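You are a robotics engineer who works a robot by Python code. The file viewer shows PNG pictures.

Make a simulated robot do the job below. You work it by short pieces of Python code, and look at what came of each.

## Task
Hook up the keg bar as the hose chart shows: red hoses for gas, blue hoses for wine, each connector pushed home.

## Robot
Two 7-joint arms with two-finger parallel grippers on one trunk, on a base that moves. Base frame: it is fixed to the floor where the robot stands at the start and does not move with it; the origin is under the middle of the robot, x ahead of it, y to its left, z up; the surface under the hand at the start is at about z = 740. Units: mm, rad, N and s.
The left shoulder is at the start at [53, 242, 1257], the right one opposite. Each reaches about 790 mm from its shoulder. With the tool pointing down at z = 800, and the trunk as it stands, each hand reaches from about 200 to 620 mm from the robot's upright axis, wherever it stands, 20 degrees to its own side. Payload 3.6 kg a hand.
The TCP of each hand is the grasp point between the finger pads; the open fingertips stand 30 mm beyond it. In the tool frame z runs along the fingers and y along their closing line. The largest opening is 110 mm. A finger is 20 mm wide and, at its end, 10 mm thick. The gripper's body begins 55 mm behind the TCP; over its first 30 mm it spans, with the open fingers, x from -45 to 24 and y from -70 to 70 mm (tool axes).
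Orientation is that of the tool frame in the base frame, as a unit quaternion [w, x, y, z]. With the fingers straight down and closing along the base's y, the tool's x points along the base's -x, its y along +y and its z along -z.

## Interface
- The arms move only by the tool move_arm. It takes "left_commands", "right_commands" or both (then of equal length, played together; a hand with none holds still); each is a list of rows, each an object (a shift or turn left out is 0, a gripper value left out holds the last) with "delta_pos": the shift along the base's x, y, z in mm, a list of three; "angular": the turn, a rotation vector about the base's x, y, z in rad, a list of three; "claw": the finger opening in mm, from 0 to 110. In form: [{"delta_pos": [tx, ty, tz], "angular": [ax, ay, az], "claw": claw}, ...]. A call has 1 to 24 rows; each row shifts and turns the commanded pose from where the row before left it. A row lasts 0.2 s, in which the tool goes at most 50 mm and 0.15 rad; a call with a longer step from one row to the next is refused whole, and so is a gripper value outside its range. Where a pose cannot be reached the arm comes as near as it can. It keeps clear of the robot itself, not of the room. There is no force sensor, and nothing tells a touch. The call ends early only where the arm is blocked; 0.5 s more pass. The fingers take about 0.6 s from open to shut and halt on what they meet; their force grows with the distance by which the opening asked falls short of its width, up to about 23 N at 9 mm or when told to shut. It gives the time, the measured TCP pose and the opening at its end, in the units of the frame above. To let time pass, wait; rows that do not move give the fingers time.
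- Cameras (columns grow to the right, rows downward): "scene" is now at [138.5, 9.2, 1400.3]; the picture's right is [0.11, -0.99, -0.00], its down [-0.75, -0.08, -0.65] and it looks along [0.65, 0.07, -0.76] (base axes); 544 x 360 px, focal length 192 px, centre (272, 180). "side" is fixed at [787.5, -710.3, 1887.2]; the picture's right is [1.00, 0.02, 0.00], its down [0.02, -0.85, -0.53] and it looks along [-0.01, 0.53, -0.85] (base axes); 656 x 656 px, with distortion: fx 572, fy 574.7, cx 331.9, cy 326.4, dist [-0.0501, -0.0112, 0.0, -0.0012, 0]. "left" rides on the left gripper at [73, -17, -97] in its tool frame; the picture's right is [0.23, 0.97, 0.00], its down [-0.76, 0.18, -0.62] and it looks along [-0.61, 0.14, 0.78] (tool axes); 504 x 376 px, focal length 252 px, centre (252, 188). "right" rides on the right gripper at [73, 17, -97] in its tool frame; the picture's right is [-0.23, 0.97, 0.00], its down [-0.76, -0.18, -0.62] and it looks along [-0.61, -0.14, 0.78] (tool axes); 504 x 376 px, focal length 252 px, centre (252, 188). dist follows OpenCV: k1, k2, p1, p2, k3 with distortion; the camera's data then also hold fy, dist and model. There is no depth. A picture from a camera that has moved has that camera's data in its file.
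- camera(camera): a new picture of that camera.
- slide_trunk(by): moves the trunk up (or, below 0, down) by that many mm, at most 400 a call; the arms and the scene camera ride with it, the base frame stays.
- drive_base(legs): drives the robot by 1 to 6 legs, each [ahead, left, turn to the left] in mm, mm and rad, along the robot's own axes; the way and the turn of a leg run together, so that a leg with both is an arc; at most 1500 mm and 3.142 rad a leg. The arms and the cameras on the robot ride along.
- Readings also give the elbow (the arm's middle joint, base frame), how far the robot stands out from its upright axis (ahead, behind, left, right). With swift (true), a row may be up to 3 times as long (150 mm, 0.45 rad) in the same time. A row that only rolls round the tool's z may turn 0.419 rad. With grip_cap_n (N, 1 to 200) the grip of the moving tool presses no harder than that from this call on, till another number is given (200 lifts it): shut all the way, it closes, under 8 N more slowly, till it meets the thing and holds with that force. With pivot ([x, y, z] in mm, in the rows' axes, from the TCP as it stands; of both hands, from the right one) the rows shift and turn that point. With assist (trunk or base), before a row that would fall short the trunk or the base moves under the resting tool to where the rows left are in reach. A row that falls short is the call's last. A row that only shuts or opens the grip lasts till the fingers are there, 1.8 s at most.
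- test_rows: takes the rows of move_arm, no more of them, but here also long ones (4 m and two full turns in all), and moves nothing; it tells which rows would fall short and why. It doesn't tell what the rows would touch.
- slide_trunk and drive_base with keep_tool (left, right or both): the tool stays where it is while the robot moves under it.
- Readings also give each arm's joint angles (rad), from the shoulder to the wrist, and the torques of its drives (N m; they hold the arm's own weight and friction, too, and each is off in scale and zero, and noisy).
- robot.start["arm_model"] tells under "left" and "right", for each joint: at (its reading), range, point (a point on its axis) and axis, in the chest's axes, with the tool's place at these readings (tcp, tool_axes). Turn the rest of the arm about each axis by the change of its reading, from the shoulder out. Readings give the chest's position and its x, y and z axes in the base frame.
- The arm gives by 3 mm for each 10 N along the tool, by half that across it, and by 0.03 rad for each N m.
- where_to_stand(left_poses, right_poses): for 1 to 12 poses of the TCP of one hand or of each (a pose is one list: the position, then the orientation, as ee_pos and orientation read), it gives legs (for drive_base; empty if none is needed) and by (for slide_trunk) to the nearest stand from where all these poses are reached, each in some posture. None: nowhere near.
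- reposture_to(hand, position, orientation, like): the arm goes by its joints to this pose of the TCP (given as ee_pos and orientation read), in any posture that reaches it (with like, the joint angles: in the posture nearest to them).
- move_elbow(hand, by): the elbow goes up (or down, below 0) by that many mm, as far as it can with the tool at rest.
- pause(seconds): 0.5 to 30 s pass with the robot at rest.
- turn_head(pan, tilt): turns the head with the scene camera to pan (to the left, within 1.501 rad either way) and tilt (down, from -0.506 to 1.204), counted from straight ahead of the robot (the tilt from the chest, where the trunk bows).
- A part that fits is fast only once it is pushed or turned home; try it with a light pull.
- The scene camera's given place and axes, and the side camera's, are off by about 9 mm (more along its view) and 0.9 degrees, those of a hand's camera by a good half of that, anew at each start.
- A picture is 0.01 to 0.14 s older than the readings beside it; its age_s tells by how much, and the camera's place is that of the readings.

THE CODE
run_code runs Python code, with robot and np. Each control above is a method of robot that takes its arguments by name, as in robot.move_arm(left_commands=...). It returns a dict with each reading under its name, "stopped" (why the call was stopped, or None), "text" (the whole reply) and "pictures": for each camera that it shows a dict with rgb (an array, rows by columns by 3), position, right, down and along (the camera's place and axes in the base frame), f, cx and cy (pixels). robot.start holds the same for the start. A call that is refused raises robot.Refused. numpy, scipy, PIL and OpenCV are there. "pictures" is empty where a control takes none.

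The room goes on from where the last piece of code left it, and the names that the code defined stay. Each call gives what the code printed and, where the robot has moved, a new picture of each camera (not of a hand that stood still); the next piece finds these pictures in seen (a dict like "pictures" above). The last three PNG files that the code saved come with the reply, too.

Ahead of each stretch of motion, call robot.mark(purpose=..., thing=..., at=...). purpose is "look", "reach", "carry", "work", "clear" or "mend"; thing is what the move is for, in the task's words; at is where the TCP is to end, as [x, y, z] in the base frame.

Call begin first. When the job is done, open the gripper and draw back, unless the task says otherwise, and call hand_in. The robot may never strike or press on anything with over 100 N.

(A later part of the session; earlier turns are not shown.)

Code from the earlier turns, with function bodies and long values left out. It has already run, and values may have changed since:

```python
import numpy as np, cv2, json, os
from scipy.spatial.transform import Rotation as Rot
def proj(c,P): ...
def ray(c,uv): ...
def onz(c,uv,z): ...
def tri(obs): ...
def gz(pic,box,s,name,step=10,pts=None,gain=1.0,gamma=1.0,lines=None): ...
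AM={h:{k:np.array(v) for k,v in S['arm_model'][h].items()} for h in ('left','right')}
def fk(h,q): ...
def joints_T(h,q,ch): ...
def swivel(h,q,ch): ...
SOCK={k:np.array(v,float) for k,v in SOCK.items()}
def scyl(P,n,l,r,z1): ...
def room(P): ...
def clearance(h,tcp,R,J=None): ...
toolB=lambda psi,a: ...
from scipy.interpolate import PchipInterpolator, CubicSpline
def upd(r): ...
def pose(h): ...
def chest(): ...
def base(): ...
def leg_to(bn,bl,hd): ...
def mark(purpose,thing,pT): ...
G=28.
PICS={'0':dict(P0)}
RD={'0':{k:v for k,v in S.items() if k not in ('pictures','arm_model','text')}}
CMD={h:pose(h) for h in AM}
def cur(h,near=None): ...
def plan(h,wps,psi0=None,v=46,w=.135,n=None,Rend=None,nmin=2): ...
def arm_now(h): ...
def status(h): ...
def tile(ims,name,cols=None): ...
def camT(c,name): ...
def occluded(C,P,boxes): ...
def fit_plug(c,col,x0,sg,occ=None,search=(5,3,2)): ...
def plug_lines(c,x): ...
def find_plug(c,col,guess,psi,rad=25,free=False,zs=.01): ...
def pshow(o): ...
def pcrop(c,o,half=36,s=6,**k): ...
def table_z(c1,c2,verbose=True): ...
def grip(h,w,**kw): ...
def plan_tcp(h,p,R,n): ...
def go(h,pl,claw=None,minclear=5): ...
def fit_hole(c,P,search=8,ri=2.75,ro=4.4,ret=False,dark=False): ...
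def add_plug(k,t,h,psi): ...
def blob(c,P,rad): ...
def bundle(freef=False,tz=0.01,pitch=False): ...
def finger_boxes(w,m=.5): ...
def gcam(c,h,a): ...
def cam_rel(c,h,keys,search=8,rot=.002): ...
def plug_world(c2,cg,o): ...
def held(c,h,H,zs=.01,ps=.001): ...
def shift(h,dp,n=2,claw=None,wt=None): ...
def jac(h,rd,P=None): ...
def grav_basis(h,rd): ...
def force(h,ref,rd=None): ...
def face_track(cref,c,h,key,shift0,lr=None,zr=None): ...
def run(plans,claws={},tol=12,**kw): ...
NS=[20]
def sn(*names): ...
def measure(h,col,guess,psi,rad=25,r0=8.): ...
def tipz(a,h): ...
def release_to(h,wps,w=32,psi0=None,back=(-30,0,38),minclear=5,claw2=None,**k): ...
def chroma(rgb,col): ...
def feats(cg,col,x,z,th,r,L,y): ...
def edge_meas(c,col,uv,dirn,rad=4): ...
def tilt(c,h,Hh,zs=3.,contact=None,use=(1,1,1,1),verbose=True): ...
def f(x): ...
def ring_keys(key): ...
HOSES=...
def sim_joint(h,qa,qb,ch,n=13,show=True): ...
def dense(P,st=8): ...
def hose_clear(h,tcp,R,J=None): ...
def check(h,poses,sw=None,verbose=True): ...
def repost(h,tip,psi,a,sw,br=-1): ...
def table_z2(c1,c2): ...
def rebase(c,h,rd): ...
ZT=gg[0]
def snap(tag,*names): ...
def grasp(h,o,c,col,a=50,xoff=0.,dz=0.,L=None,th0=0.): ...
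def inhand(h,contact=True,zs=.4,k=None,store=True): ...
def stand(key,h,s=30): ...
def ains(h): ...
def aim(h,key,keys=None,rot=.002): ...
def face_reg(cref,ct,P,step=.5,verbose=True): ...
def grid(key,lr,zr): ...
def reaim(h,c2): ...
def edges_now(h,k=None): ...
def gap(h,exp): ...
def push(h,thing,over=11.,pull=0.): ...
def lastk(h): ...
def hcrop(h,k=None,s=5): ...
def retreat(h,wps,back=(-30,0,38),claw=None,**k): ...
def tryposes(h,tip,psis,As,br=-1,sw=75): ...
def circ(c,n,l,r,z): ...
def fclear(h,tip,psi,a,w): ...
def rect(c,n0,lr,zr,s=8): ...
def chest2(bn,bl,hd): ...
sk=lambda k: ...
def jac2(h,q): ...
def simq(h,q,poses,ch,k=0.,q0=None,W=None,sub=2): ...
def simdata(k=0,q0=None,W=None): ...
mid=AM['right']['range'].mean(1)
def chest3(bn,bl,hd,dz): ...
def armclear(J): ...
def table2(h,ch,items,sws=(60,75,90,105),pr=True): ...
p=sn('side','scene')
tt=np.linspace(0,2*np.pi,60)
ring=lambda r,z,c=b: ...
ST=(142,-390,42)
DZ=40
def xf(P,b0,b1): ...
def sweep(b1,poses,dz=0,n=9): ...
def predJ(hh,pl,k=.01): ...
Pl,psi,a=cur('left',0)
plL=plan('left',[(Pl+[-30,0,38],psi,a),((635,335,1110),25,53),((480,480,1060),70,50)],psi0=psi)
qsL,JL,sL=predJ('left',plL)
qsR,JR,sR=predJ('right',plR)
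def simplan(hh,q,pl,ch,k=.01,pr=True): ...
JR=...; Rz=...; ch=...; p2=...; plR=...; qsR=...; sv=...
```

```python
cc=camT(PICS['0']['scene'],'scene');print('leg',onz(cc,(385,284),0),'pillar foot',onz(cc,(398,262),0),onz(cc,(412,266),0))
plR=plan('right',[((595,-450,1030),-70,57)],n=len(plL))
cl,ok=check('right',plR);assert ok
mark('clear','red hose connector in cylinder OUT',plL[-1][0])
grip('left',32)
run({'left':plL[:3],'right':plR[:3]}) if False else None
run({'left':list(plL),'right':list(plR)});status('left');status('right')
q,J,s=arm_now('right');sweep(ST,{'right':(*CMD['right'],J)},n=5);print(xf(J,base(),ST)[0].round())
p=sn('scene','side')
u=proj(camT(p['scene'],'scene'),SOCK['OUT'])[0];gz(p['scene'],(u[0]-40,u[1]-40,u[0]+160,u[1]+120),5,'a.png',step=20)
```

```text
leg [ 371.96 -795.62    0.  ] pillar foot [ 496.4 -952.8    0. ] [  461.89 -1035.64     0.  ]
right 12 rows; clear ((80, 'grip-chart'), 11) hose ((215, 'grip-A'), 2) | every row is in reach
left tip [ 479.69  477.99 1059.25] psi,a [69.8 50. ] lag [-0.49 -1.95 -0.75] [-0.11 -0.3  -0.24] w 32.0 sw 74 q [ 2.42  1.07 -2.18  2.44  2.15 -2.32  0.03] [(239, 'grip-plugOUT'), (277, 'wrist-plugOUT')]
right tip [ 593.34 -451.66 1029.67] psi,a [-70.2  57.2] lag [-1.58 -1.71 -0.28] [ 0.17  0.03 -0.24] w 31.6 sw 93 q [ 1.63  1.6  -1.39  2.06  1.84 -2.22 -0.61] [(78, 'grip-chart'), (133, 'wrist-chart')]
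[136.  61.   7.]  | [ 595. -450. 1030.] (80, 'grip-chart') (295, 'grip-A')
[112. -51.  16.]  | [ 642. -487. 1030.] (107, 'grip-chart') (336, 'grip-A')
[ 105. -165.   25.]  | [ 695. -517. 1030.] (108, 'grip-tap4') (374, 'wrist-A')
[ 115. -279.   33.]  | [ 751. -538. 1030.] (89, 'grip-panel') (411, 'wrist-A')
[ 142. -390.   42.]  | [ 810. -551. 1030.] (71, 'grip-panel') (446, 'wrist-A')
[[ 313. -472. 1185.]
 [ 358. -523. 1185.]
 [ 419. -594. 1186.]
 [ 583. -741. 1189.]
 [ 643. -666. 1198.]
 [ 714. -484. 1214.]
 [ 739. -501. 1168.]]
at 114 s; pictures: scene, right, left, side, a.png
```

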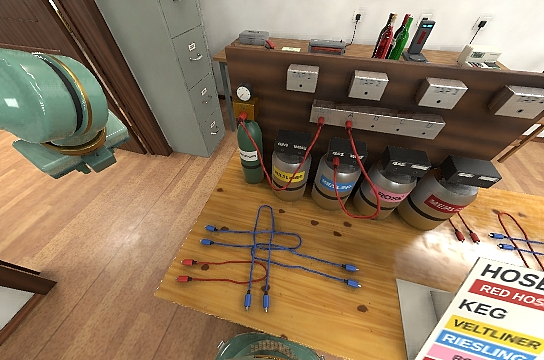

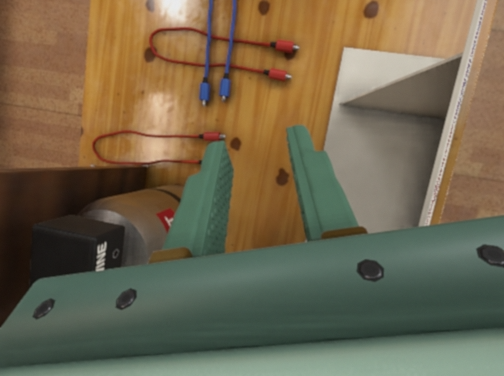

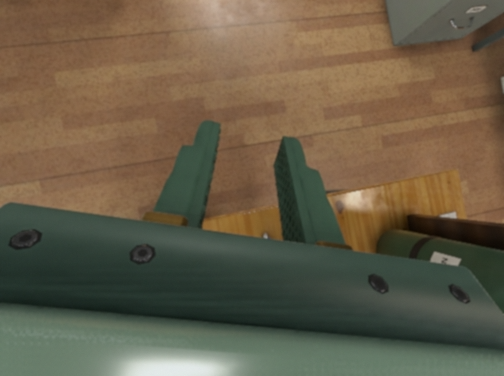

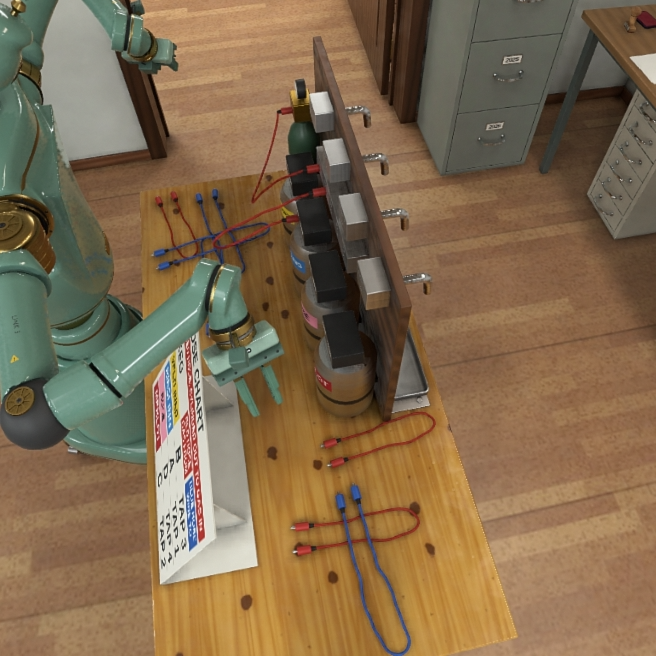

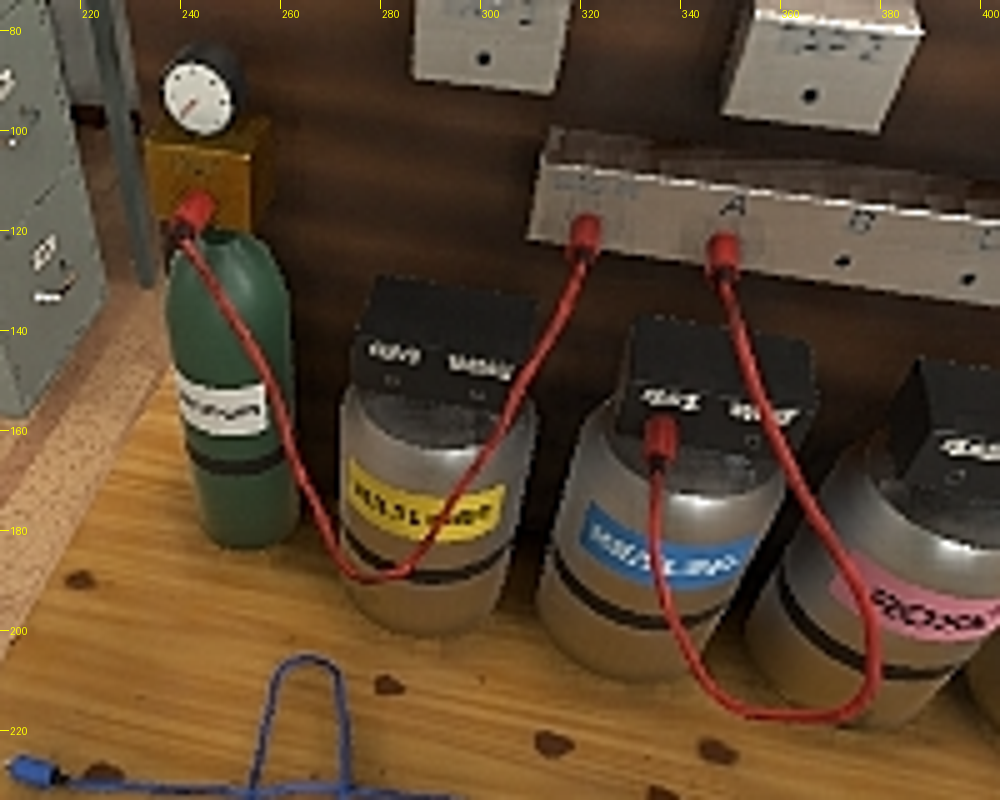

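```python
cs=camT(p['side'],'side');cc=camT(p['scene'],'scene')
def curve3(ca,pa,cb,pb,n=14):
    """3D polyline from two image polylines (dynamic matching)"""
    def res(pp,m):
        pp=np.array(pp,float);s=np.r_[0,np.cumsum(np.linalg.norm(np.diff(pp,axis=0),axis=1))];return PchipInterpolator(s,pp)(np.linspace(0,s[-1],m))
    A=res(pa,60);B=res(pb,60);ra=np.array([ray(ca,u) for u in A]);rb=np.array([ray(cb,u) for u in B]);d=cb['position']-ca['position']
    nn=np.cross(ra[:,None],rb[None]);C=np.abs(nn@d)/np.linalg.norm(nn,axis=2);D=np.full((61,61),1e9);D[0,0]=0
    for i in range(60):
        for j in range(60): D[i+1,j+1]=C[i,j]+min(D[i,j],D[i,j+1]+1,D[i+1,j]+1)
    i=j=60;path=[]
    while i>0 and j>0:
        path.append((i-1,j-1));k=np.argmin([D[i-1,j-1],D[i-1,j]+1,D[i,j-1]+1]);i-=k<2;j-=k!=1
    P=np.array([tri([(ca,A[i]),(cb,B[j])])[0] for i,j in path[::-1]]);return P[np.linspace(0,len(P)-1,n).astype(int)]
HOSES['IN']=curve3(cc,[(241,122),(256,147),(263,167),(271,185),(279,189),(288,185),(297,170),(308,149),(320,126)],cs,[(277,111),(276,130),(266,165),(255,195),(254,201),(260,194),(275,182),(291,174),(303,170)]);print(HOSES['IN'].round())
_room=room
def room(P):
    d=_room(P);d['pillar']=scyl(P,540,-1080,150,3000);return d
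mark('reach','red hose for the Rose keg',np.array([810,-551,1090.]))
upd(robot.slide_trunk(by=DZ));print(chest()[0],pose('right')[0])
leg=leg_to(*ST);r=upd(robot.drive_base(legs=[leg]));print(base(),r.get('stopped'))
upd(robot.turn_head(pan=-0.72,tilt=0.86))
for hh in('left','right'): CMD[hh]=pose(hh);status(hh)
```

```text
[[ 717.  278. 1034.]
 [ 712.  263. 1015.]
 [ 705.  247.  993.]
 [ 691.  229.  970.]
 [ 677.  215.  947.]
 [ 662.  201.  925.]
 [ 645.  186.  903.]
 [ 631.  155.  888.]
 [ 631.  123.  919.]
 [ 647.  111.  950.]
 [ 667.  101.  977.]
 [ 687.   91. 1000.]
 [ 712.   82. 1020.]
 [ 743.   72. 1036.]]
[ 175.26   65.22 1227.1 ] [ 588.91 -436.   1092.5 ]
[ 140.96 -392.56   42.33] None
left tip [ 189.45  146.68 1100.32] psi,a [104.1  50.1] lag [0. 0. 0.] [0. 0. 0.] w 32.0 sw 70 q [ 2.47  1.01 -2.3   2.4   2.07 -2.18 -0.06] [(380, 'grip-chart'), (386, 'fore-chart')]
right tip [ 808.09 -555.12 1071.65] psi,a [-35.8  57.3] lag [0. 0. 0.] [0. 0. 0.] w 31.6 sw 93 q [ 1.57  1.56 -1.36  2.02  1.83 -2.22 -0.62] [(76, 'grip-panel'), (97, 'wrist-panel')]
at 120 s; pictures: scene, right, left, side
```

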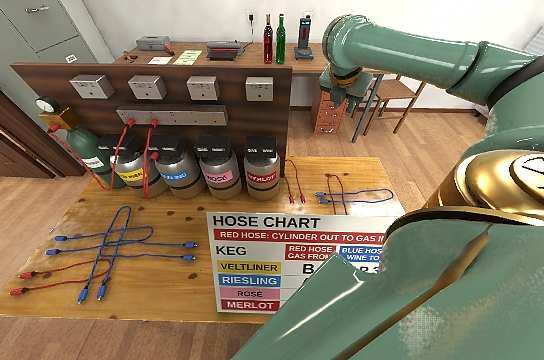

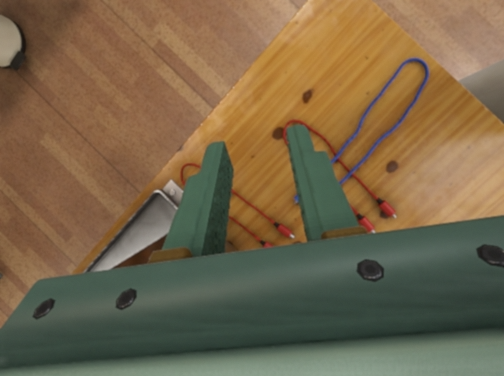

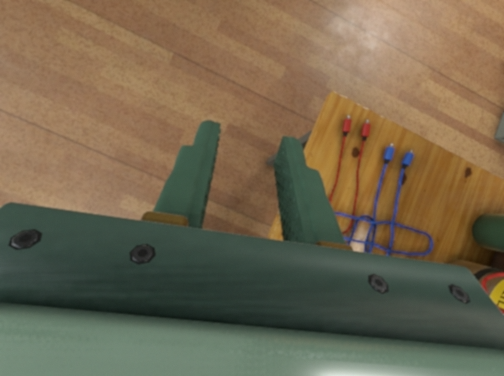

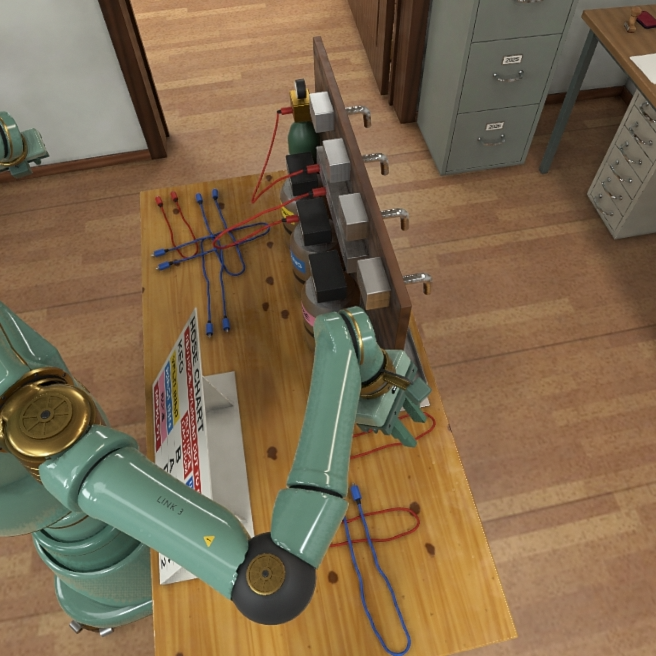

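```python
print({k:list(v) for k,v in list(PICS.items())[-4:]})
p=sn('right','scene','side');c1=camT(p['right'],'right')
gz(p['right'],(150,40,450,260),3.5,'a.png',step=20)
cc=camT(p['scene'],'scene')
gz(p['scene'],(30,50,400,230),3.5,'b.png',step=20,pts=proj(cc,np.array(list(SOCK.values()))),lines=[proj(cc,np.array([[819,-396,742],[819,-396,1170]]))])
for uv in [(284,231),(387,209),(366,226),(279,133),(308,96),(392,167)]: print(uv,onz(c1,uv,ZT+(7.5 if uv[1]>200 else 0)).round(1))
cs=camT(p['side'],'side')
for uv in [(415,507),(430,549),(332,577)]: print('side',uv,onz(cs,uv,ZT).round(1))
```

```text
{'57': ['left'], '58': ['left'], '59': ['side', 'scene'], '60': ['scene', 'side']}
(284, 231) [ 705.  -468.1  749.2]
(387, 209) [ 607.7 -623.6  749.2]
(366, 226) [ 610.3 -577.8  749.2]
(279, 133) [ 836.9 -590.3  741.7]
(308, 96) [ 844.2 -670.7  741.7]
(392, 167) [ 652.7 -681.4  741.7]
side (415, 507) [ 838.3 -585.8  741.7]
side (430, 549) [ 845.  -668.5  741.7]
side (332, 577) [ 652.3 -679.6  741.7]
at 120 s; pictures: a.png, b.png
```

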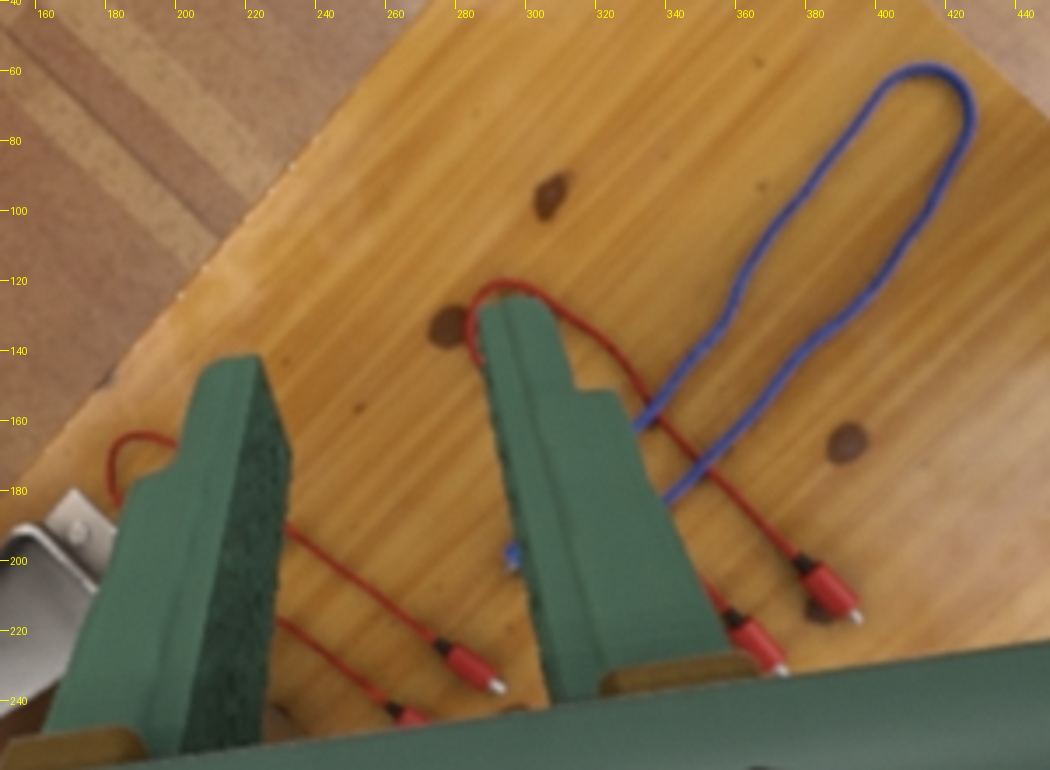

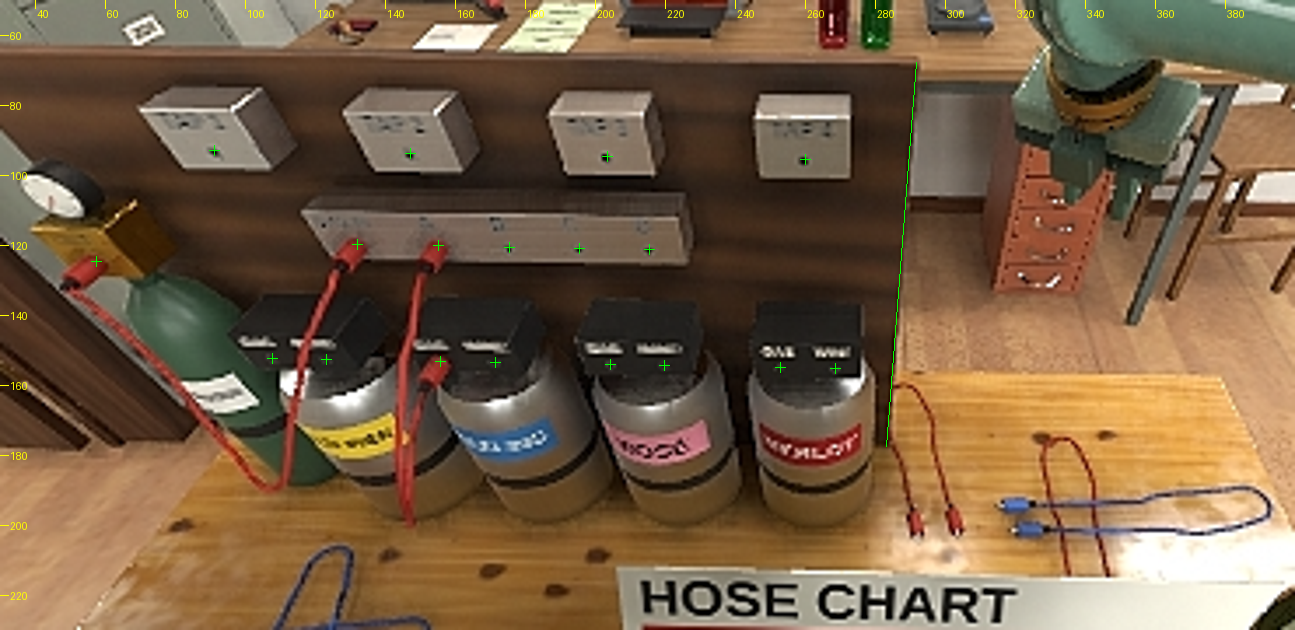

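```python
h='right';q,J,s=arm_now(h);ch=chest();pp,RR,ax,ps=fk(h,q);AX=ax@ch[1].T;print(J.round(),AX.round(2))
def circ3(c,n,r):
    e=np.cross(n,[0.3,0.5,1.]);e/=np.linalg.norm(e);f=np.cross(n,e);return c+r*(np.cos(tt)[:,None]*e+np.sin(tt)[:,None]*f)
ims=[]
for nm,cam_ in(('side',cs),('scene',cc)):
    v=J[5]-cam_['position'];v/=np.linalg.norm(v);u=proj(cam_,J[5])[0];R_=75 if nm=='side' else 55
    L=[proj(cam_,circ3(J[5],v,44)),proj(cam_,np.array([J[5]-50*AX[5],J[5]+50*AX[5]])),proj(cam_,np.array([J[3],J[5],J[6],pose(h)[0]]))]
    ims.append(gz(p[nm],(u[0]-R_,u[1]-R_*.6,u[0]+R_,u[1]+R_*1.4),750/(2*R_),None,lines=L,pts=proj(cam_,np.array([J[5]+50*AX[5]]))))
tile(ims,'a.png')
```

```text
[[ 302. -483. 1228.]
 [ 348. -533. 1228.]
 [ 411. -602. 1228.]
 [ 581. -743. 1230.]
 [ 642. -668. 1239.]
 [ 713. -487. 1256.]
 [ 738. -504. 1210.]] [[ 0.67 -0.74 -0.  ]
 [-0.09 -0.08 -0.99]
 [ 0.68 -0.73 -0.  ]
 [-0.07 -0.06  1.  ]
 [ 0.36  0.93  0.08]
 [ 0.97  0.17 -0.15]
 [ 0.44 -0.32 -0.84]]
at 120 s; pictures: a.png
```

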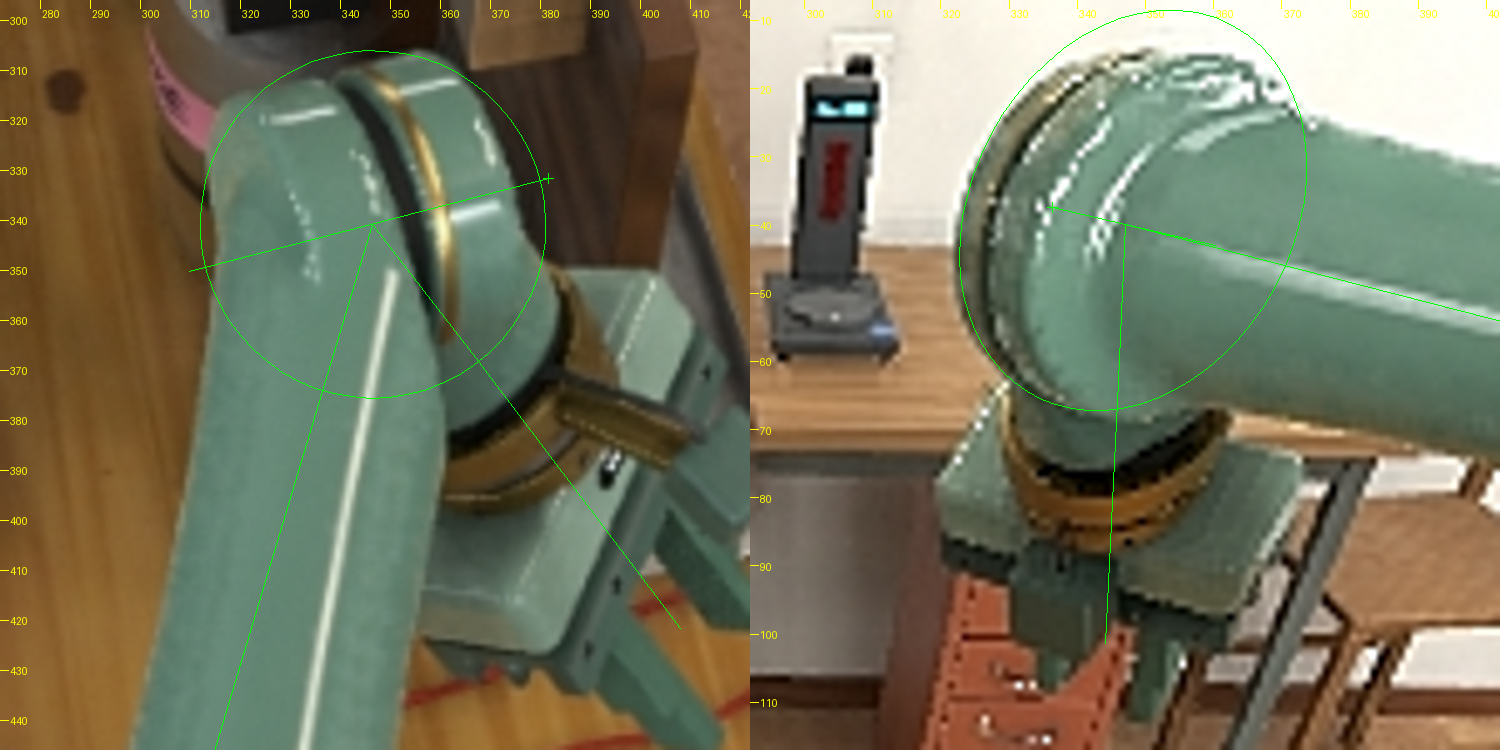

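```python
def armclear(J):
    o=[]
    for P,r in ((np.linspace(J[3],J[5],10),45),(np.linspace(J[1],J[3],10),55),(J[5:6],52),(J[3:4],58)):
        d=room(P);k=min(d,key=lambda k:d[k].min());o.append((round(d[k].min()-r),k))
    return min(o)
pl=plan(h,[((765,-575,950),-105,57),((712,-530,840),-168,57),((704,-471,790),-183,57)],psi0=-36)
check(h,pl);qs,Js=simplan(h,arm_now(h)[0],pl,chest());print(qs[-1].round(2),[armclear(J) for J in Js[-5:]])
sv=CMD[h];R=toolB(-183,57);CMD[h]=(np.array([705.5,-468.5,749])-G*R[:,2],R)
pl2=plan(h,[((690,-478,820),-183,57),((640,-495,950),-140,57),((630,-470,1020),-80,57),((645,-370,1030),-25,57),((660,-230,995),-5,57),((676,-140,958),0,57)],psi0=-183)
simplan(h,qs[-1],pl2,chest());print(len(pl2));CMD[h]=sv
```

```text
right 21 rows; clear ((23, 'fore-panel'), 9) hose ((404, 'cam-A'), 20) | every row is in reach
sim sw [93 92 91 90 89 88 87 86 84 83 82 81 80 78 77 76 75 73 72 73 73] margin 0.37 row 6 joint 6 arm (16, 'panel') all (23, 'fore-panel') hose (404, 'cam-A')
[ 1.08  1.06 -1.53  1.1   2.47 -1.72  1.21] [(51, 'panel'), (56, 'panel'), (53, 'panel'), (38, 'panel'), (29, 'panel')]
sim sw [ 72  73  75  78  80  82  83  84  85  86  87  87  87  87  87  86  87  87  87  88  89  91  93  96 100 106 112 121 129 134] margin -0.81 row 29 joint 6 arm (25, 'panel') all (31, 'grip-panel') hose (37, 'grip-A')
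30
at 120 s; pictures: scene, side
```

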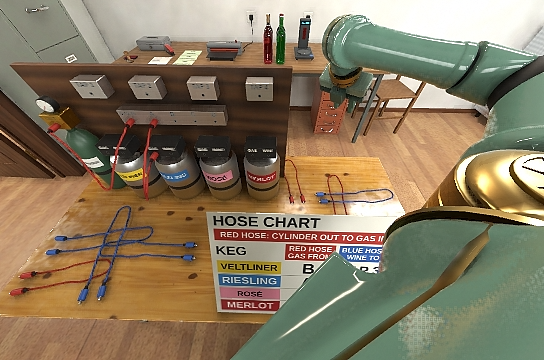

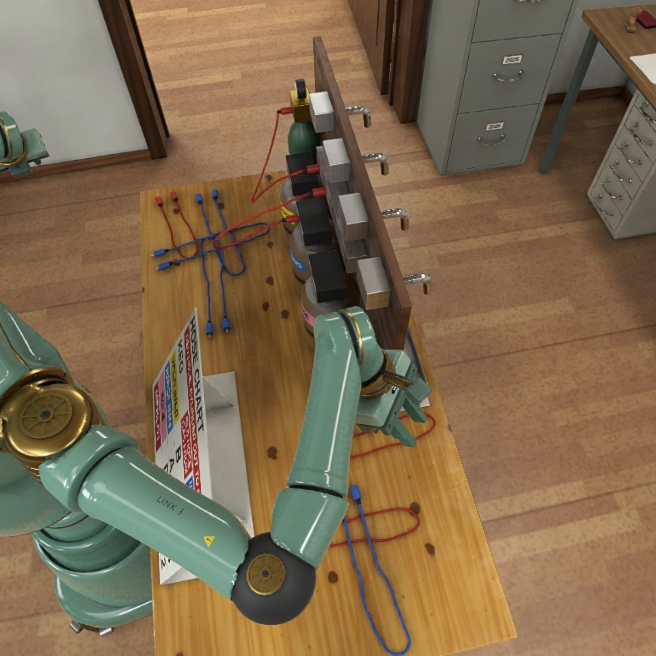

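```python
pl=plan(h,[((760,-590,950),-105,57),((712,-535,840),-168,57),((704,-471,790),-183,57)],psi0=-36)
check(h,pl);qs,Js=simplan(h,arm_now(h)[0],pl,chest());q1=qs[-1]
sv=CMD[h];R=toolB(-183,57);CMD[h]=(np.array([705.5,-468.5,749])-G*R[:,2],R)
for wps in ([((690,-480,820),-183,57),((660,-520,920),-130,57),((660,-510,980),-60,57),((665,-420,1000),-10,57),((665,-250,990),5,57),((676,-140,958),0,57)],
            [((690,-480,820),-183,57),((660,-530,900),-130,57),((670,-530,960),-55,57),((670,-440,980),0,54),((665,-280,975),12,54),((676,-140,958),0,57)]):
    pl2=plan(h,wps,psi0=-183);q2,J2=simplan(h,q1,pl2,chest());print(q2[::3].round(2))
CMD[h]=sv
```

```text
right 21 rows; clear ((29, 'grip-panel'), 20) hose ((404, 'cam-A'), 20) | every row is in reach
sim sw [92 92 90 89 88 87 86 85 84 83 82 80 79 78 77 76 75 73 73 73 73] margin 0.40 row 6 joint 6 arm (29, 'panel') all (29, 'grip-panel') hose (404, 'cam-A')
sim sw [ 73  74  75  77  78  79  80  81  82  83  84  85  85  86  86  87  87  88  88  89  89  90  91  92  93  96 100 103 106 108 111 113 114] margin -0.00 row 24 joint 4 arm (26, 'panel') all (31, 'grip-panel') hose (37, 'grip-A')
[[ 1.03  1.02 -1.5   1.04  2.45 -1.69  1.16]
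 [ 1.17  1.27 -1.49  1.48  2.47 -1.89  1.35]
 [ 1.23  1.3  -1.48  1.64  2.46 -2.13  1.29]
 [ 1.28  1.3  -1.49  1.8   2.46 -2.34  1.22]
 [ 1.34  1.29 -1.5   1.97  2.46 -2.53  1.14]
 [ 1.37  1.31 -1.5   2.15  2.42 -2.65  1.  ]
 [ 1.32  1.35 -1.43  2.33  2.29 -2.68  0.74]
 [ 1.21  1.38 -1.3   2.46  2.05 -2.59  0.33]
 [ 1.14  1.33 -1.19  2.51  1.82 -2.44 -0.11]
 [ 1.17  0.98 -1.18  2.33  1.74 -2.48 -0.33]
 [ 1.21  0.57 -1.21  1.9   1.6  -2.47 -0.45]]
sim sw [ 73  74  75  76  77  78  79  80  81  82  83  83  84  85  85  85  86  86  86  85  85  84  84  84  84  86  89  94  99 102 105 107 108 109] margin -0.06 row 25 joint 4 arm (29, 'panel') all (31, 'grip-panel') hose (37, 'grip-A')
[[ 1.03  1.02 -1.5   1.04  2.45 -1.69  1.16]
 [ 1.15  1.27 -1.49  1.47  2.46 -1.88  1.32]
 [ 1.19  1.3  -1.48  1.63  2.41 -2.09  1.23]
 [ 1.23  1.3  -1.48  1.8   2.37 -2.27  1.13]
 [ 1.26  1.31 -1.48  1.97  2.33 -2.44  1.02]
 [ 1.26  1.34 -1.45  2.15  2.23 -2.53  0.82]
 [ 1.18  1.42 -1.37  2.33  2.   -2.47  0.46]
 [ 1.11  1.5  -1.32  2.48  1.7  -2.29  0.02]
 [ 1.07  1.51 -1.3   2.57  1.43 -2.1  -0.39]
 [ 1.1   1.23 -1.26  2.48  1.39 -2.13 -0.63]
 [ 1.2   0.76 -1.29  2.13  1.47 -2.31 -0.58]
 [ 1.28  0.41 -1.3   1.63  1.49 -2.33 -0.51]]
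at 120 s; pictures: scene, side
```

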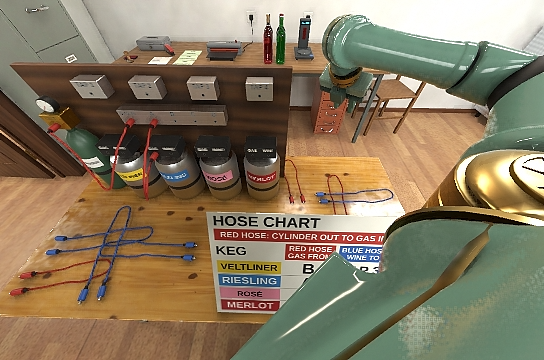

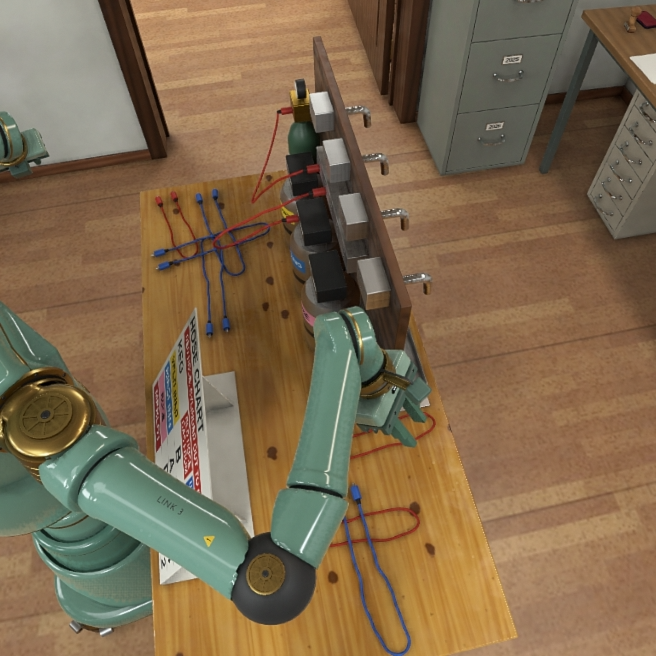

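```python
mark('reach','red hose for the Rose keg',pl[-1][0])
go(h,pl);print(armclear(arm_now(h)[1]))
o,c=measure(h,'R',[705.5,-468.5],-173,r0=7.5)
gz(c,(130,30,390,250),4,'a.png',step=20,lines=plug_lines(c,o['x']))
```

```text
right 21 rows; clear ((29, 'grip-panel'), 20) hose ((404, 'cam-A'), 20) | every row is in reach
right tip [ 704.36 -469.65  788.98] psi,a [176.8  56.8] lag [ 0.46  1.33 -1.08] [-0.09  0.25 -0.21] w 31.6 sw 69 q [ 1.16  1.06 -1.66  1.1   2.52 -1.68  1.18] [(27, 'grip-panel'), (35, 'fore-panel')]
(28, 'panel')
found P [ 706.06 -467.1   749.46] psi -171.7 pit 0.0 r 7.76 L 26.14 n [13, 13, 11, 11] rms 0.35
at 125 s; pictures: scene, right, side, a.png
```

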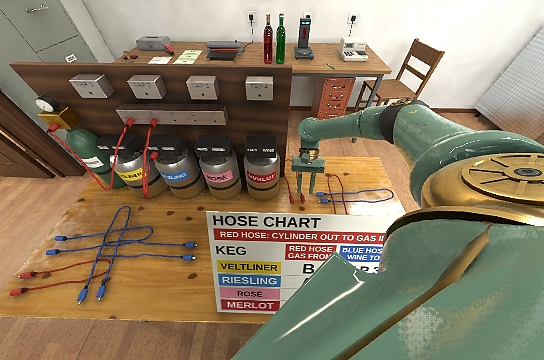

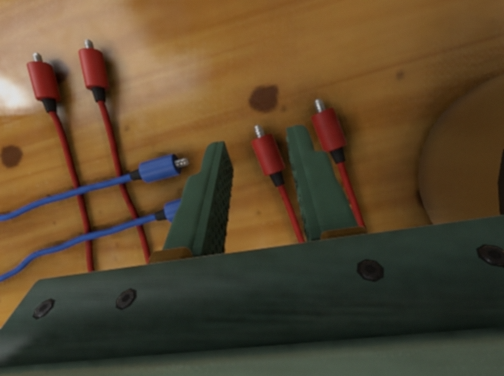

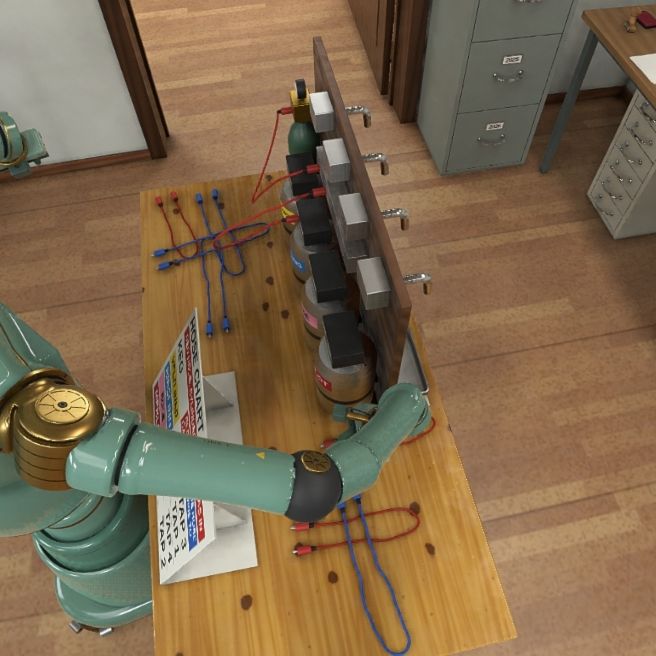

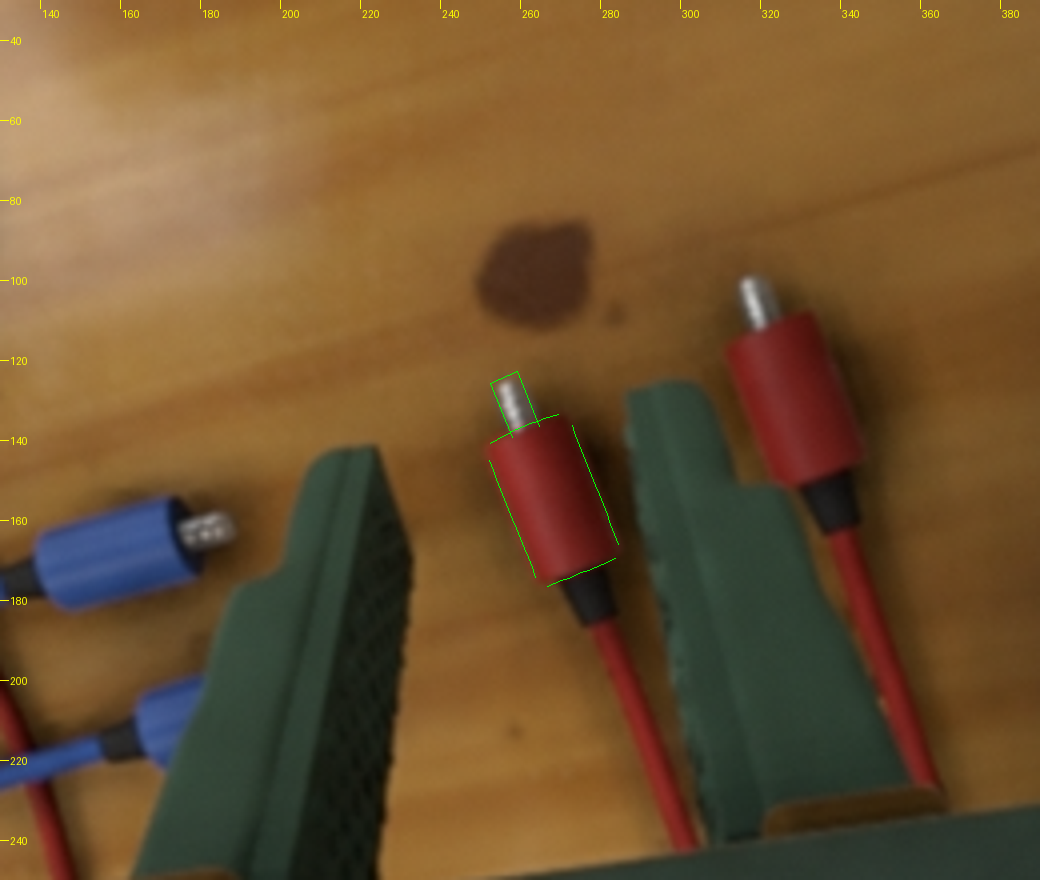

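```python
o2=dict(o);o2['x']=o['x'].copy();o2['x'][3]=np.radians(-179.5)
Hh=grasp(h,o2,c,'R',a=57,xoff=-1.,L=25.7);print(armclear(arm_now(h)[1]),force(h,RD[str(NS[0]-1)]).round(1))
tile(inhand(h,contact=True,zs=.4),'a.png')
```

```text
right tip [ 707.94 -468.67  748.22] psi,a [-179.6   57. ] lag [ 1.31 -0.15 -0.75] [-0.24 -0.01 -0.07] w 14.7 sw 68 q [ 1.09  0.94 -1.64  0.91  2.49 -1.67  1.05] [(24, 'grip-panel'), (26, 'fore-panel')]
(19, 'panel') [ 0.1  0.4 -1.3]
tilt fit x 0.46 z 1.36 pitch -3.7 L 25.72  pin z 0.14 res [-0.3 -0.5  0.5  0.4  0.6  0.3 -0.2]
at 127 s; pictures: scene, right, side, a.png
```

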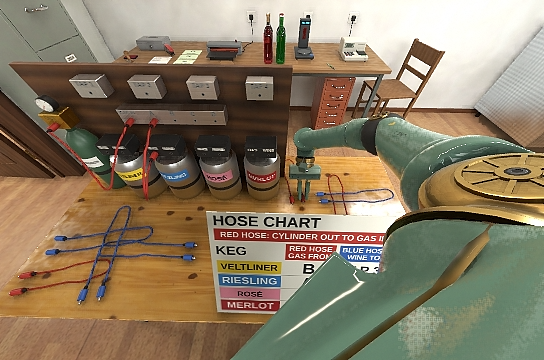

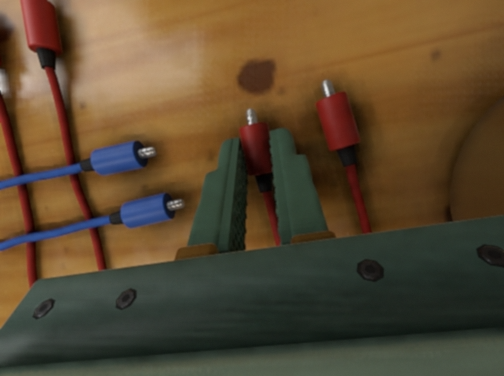

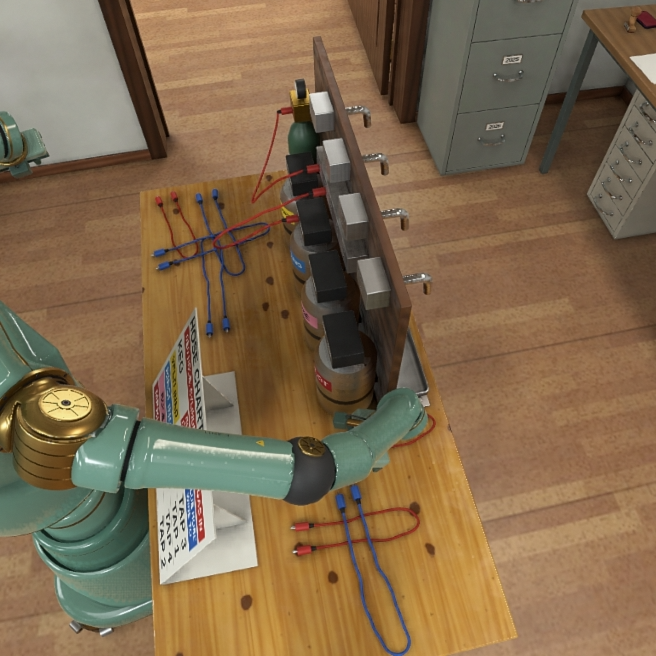

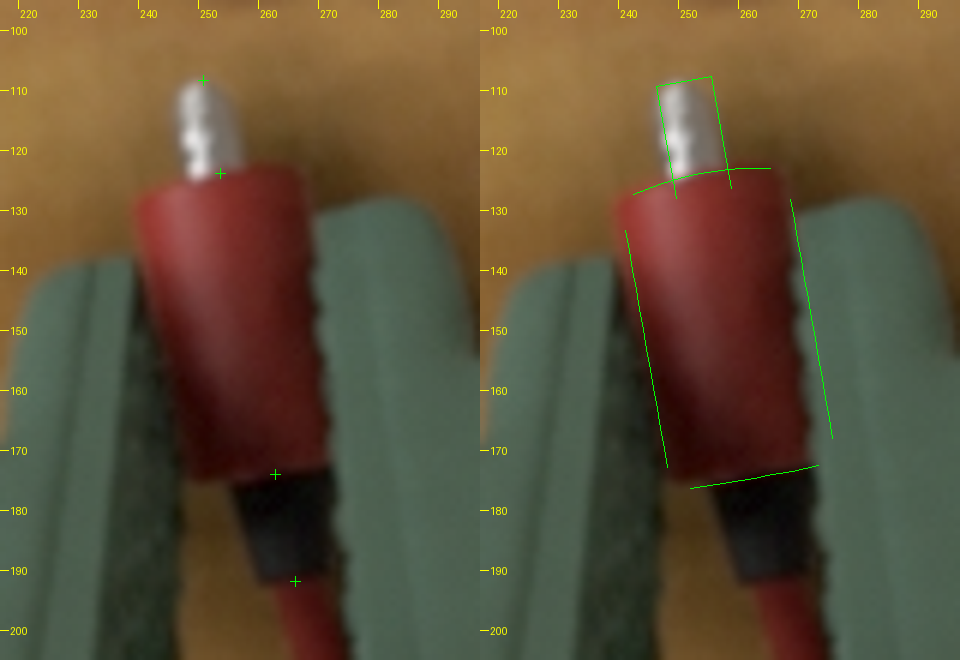

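```python
a1=ains(h);S0=stand('G3',h)
wps=[((690,-480,820),-181,57),((660,-515,915),-132,57),((662,-475,975),-68,56),((668,-360,990),-22,55),((660,-240,975),-2,a1),(S0,0,a1)]
pl=plan(h,wps,psi0=-180);check(h,pl);qs,Js=simplan(h,arm_now(h)[0],pl,chest());print(len(pl),qs[::4].round(2))
pl=plan(h,wps[:4],psi0=-180)
mark('carry','red hose to Rose keg GAS',S0-G*toolB(0,a1)[:,2])
go(h,pl);print(armclear(arm_now(h)[1]))
p=sn('side','scene');gz(p['side'],(200,250,480,620),3,'a.png',step=20);gz(p['scene'],(170,70,400,230),4.5,'b.png',step=20)
```

```text
right 30 rows; clear ((30, 'grip-panel'), 0) hose ((34, 'grip-A'), 29) | every row is in reach
sim sw [ 69  70  73  75  76  77  79  80  81  82  83  83  84  85  85  86  86  87  88  89  90  92  94  97 101 106 113 122 130 130] margin 0.01 row 26 joint 6 arm (24, 'panel') all (30, 'grip-panel') hose (34, 'grip-A')
30 [[ 1.11  1.01 -1.63  1.04  2.48 -1.67  1.12]
 [ 1.3   1.28 -1.61  1.55  2.48 -1.96  1.3 ]
 [ 1.37  1.29 -1.6   1.76  2.45 -2.24  1.22]
 [ 1.46  1.25 -1.62  1.97  2.47 -2.51  1.13]
 [ 1.52  1.2  -1.64  2.16  2.45 -2.69  0.98]
 [ 1.47  1.11 -1.56  2.29  2.31 -2.77  0.68]
 [ 1.28  0.88 -1.33  2.24  2.06 -2.81  0.25]
 [ 0.99  0.34 -0.96  1.75  1.4  -2.71 -0.46]]
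right 25 rows; clear ((30, 'grip-panel'), 0) hose ((225, 'grip-A'), 24) | every row is in reach
right tip [ 669.7  -360.33  988.88] psi,a [-21.8  54.9] lag [ 1.68 -0.31 -1.14] [-0.2   0.01  0.22] w 14.7 sw 88 q [ 1.57  0.98 -1.66  2.27  1.97 -2.5   0.2 ] [(61, 'grip-keg4'), (100, 'cam-tap4')]
(121, 'chart')
at 132 s; pictures: scene, right, side, a.png, b.png
```

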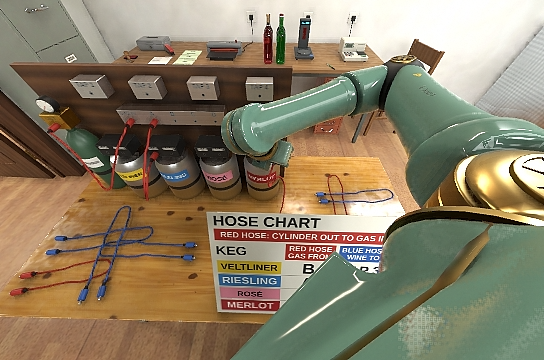

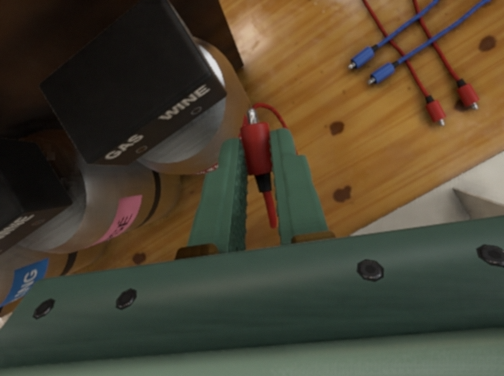

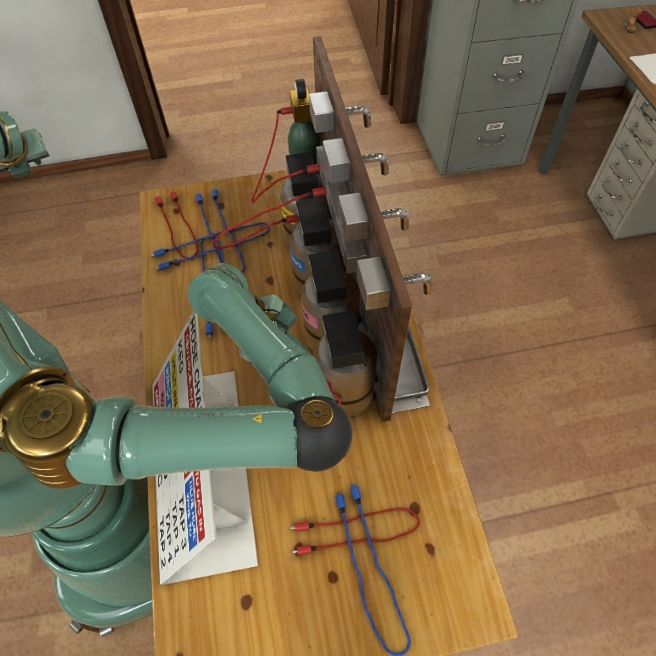

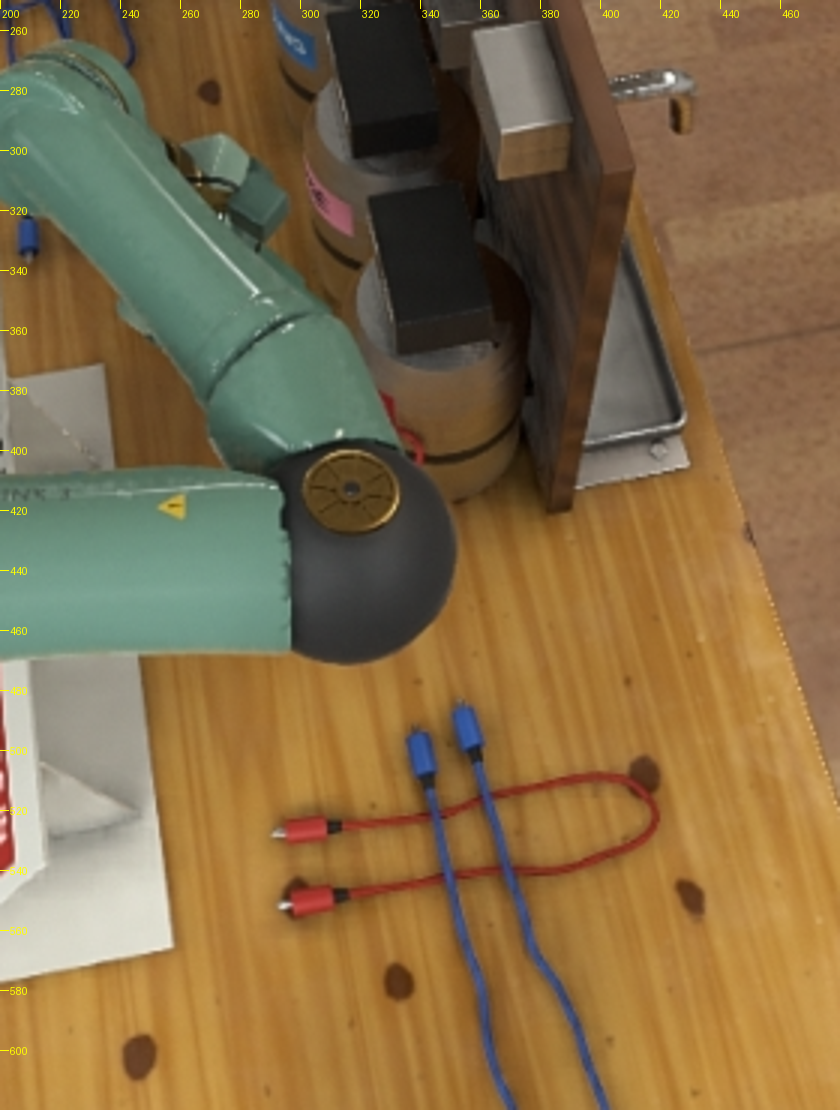

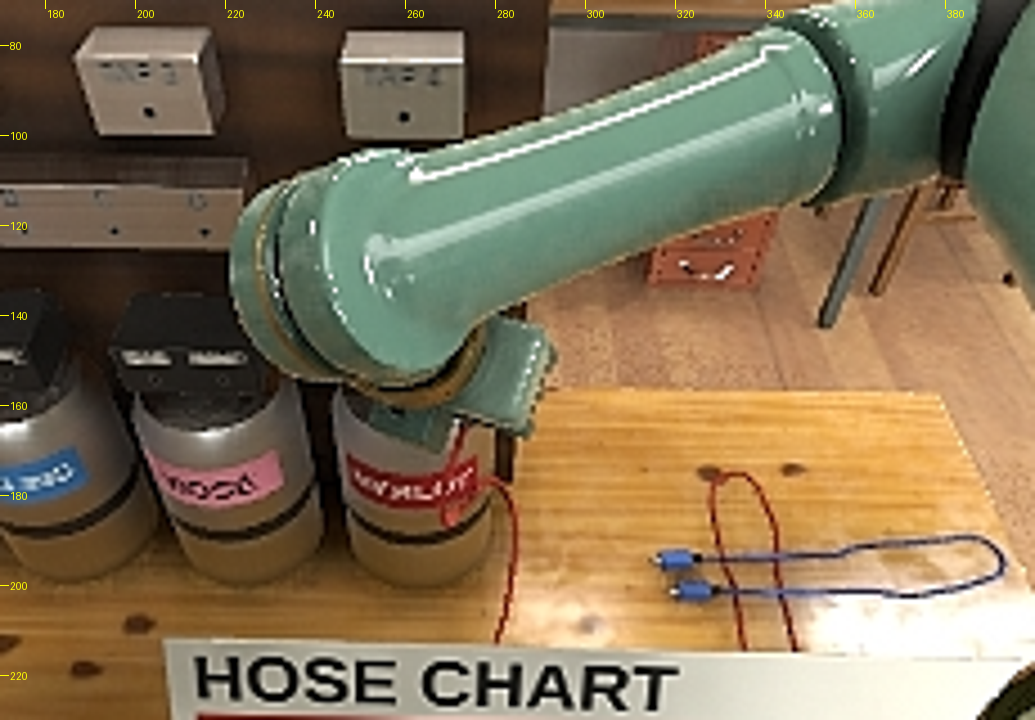

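```python
pl=plan(h,[((635,-260,1010),-5,a1),((632,-165,1000),2,a1),(S0,0,a1)])
simplan(h,arm_now(h)[0],pl,chest());go(h,pl);print(armclear(arm_now(h)[1]))
aim(h,'G3').save('b.png')
p=sn('side','scene');gz(p['side'],(200,250,400,520),4,'a.png',step=20)
```

```text
sim sw [ 88  88  89  92  95 100 104 105] margin 0.23 row 0 joint 4 arm (100, 'chart') all (56, 'grip-keg3') hose (34, 'grip-A')
right 8 rows; clear ((56, 'grip-keg3'), 7) hose ((34, 'grip-A'), 7) | every row is in reach
right tip [ 676.72 -138.55  955.12] psi,a [ 0.3 53. ] lag [ 0.32  1.38 -2.01] [ 0.1  -0.25  0.28] w 14.7 sw 100 q [ 1.38  0.42 -1.48  1.64  1.48 -2.23 -0.46] [(55, 'grip-keg3'), (93, 'cam-tap3')]
(100, 'chart')
edge change since grasp [-0.2 -0.4  0. ]
rings ['W2', 'G3', 'W3'] cam shift [ 0.21 -0.88 -0.57] [-0.    0.01 -0.02] res 0.19 sd z 0.18
offset to socket [-29.53   0.53  -2.67] axis [0.27 0.22]
at 135 s; pictures: scene, right, side, b.png, a.png
```

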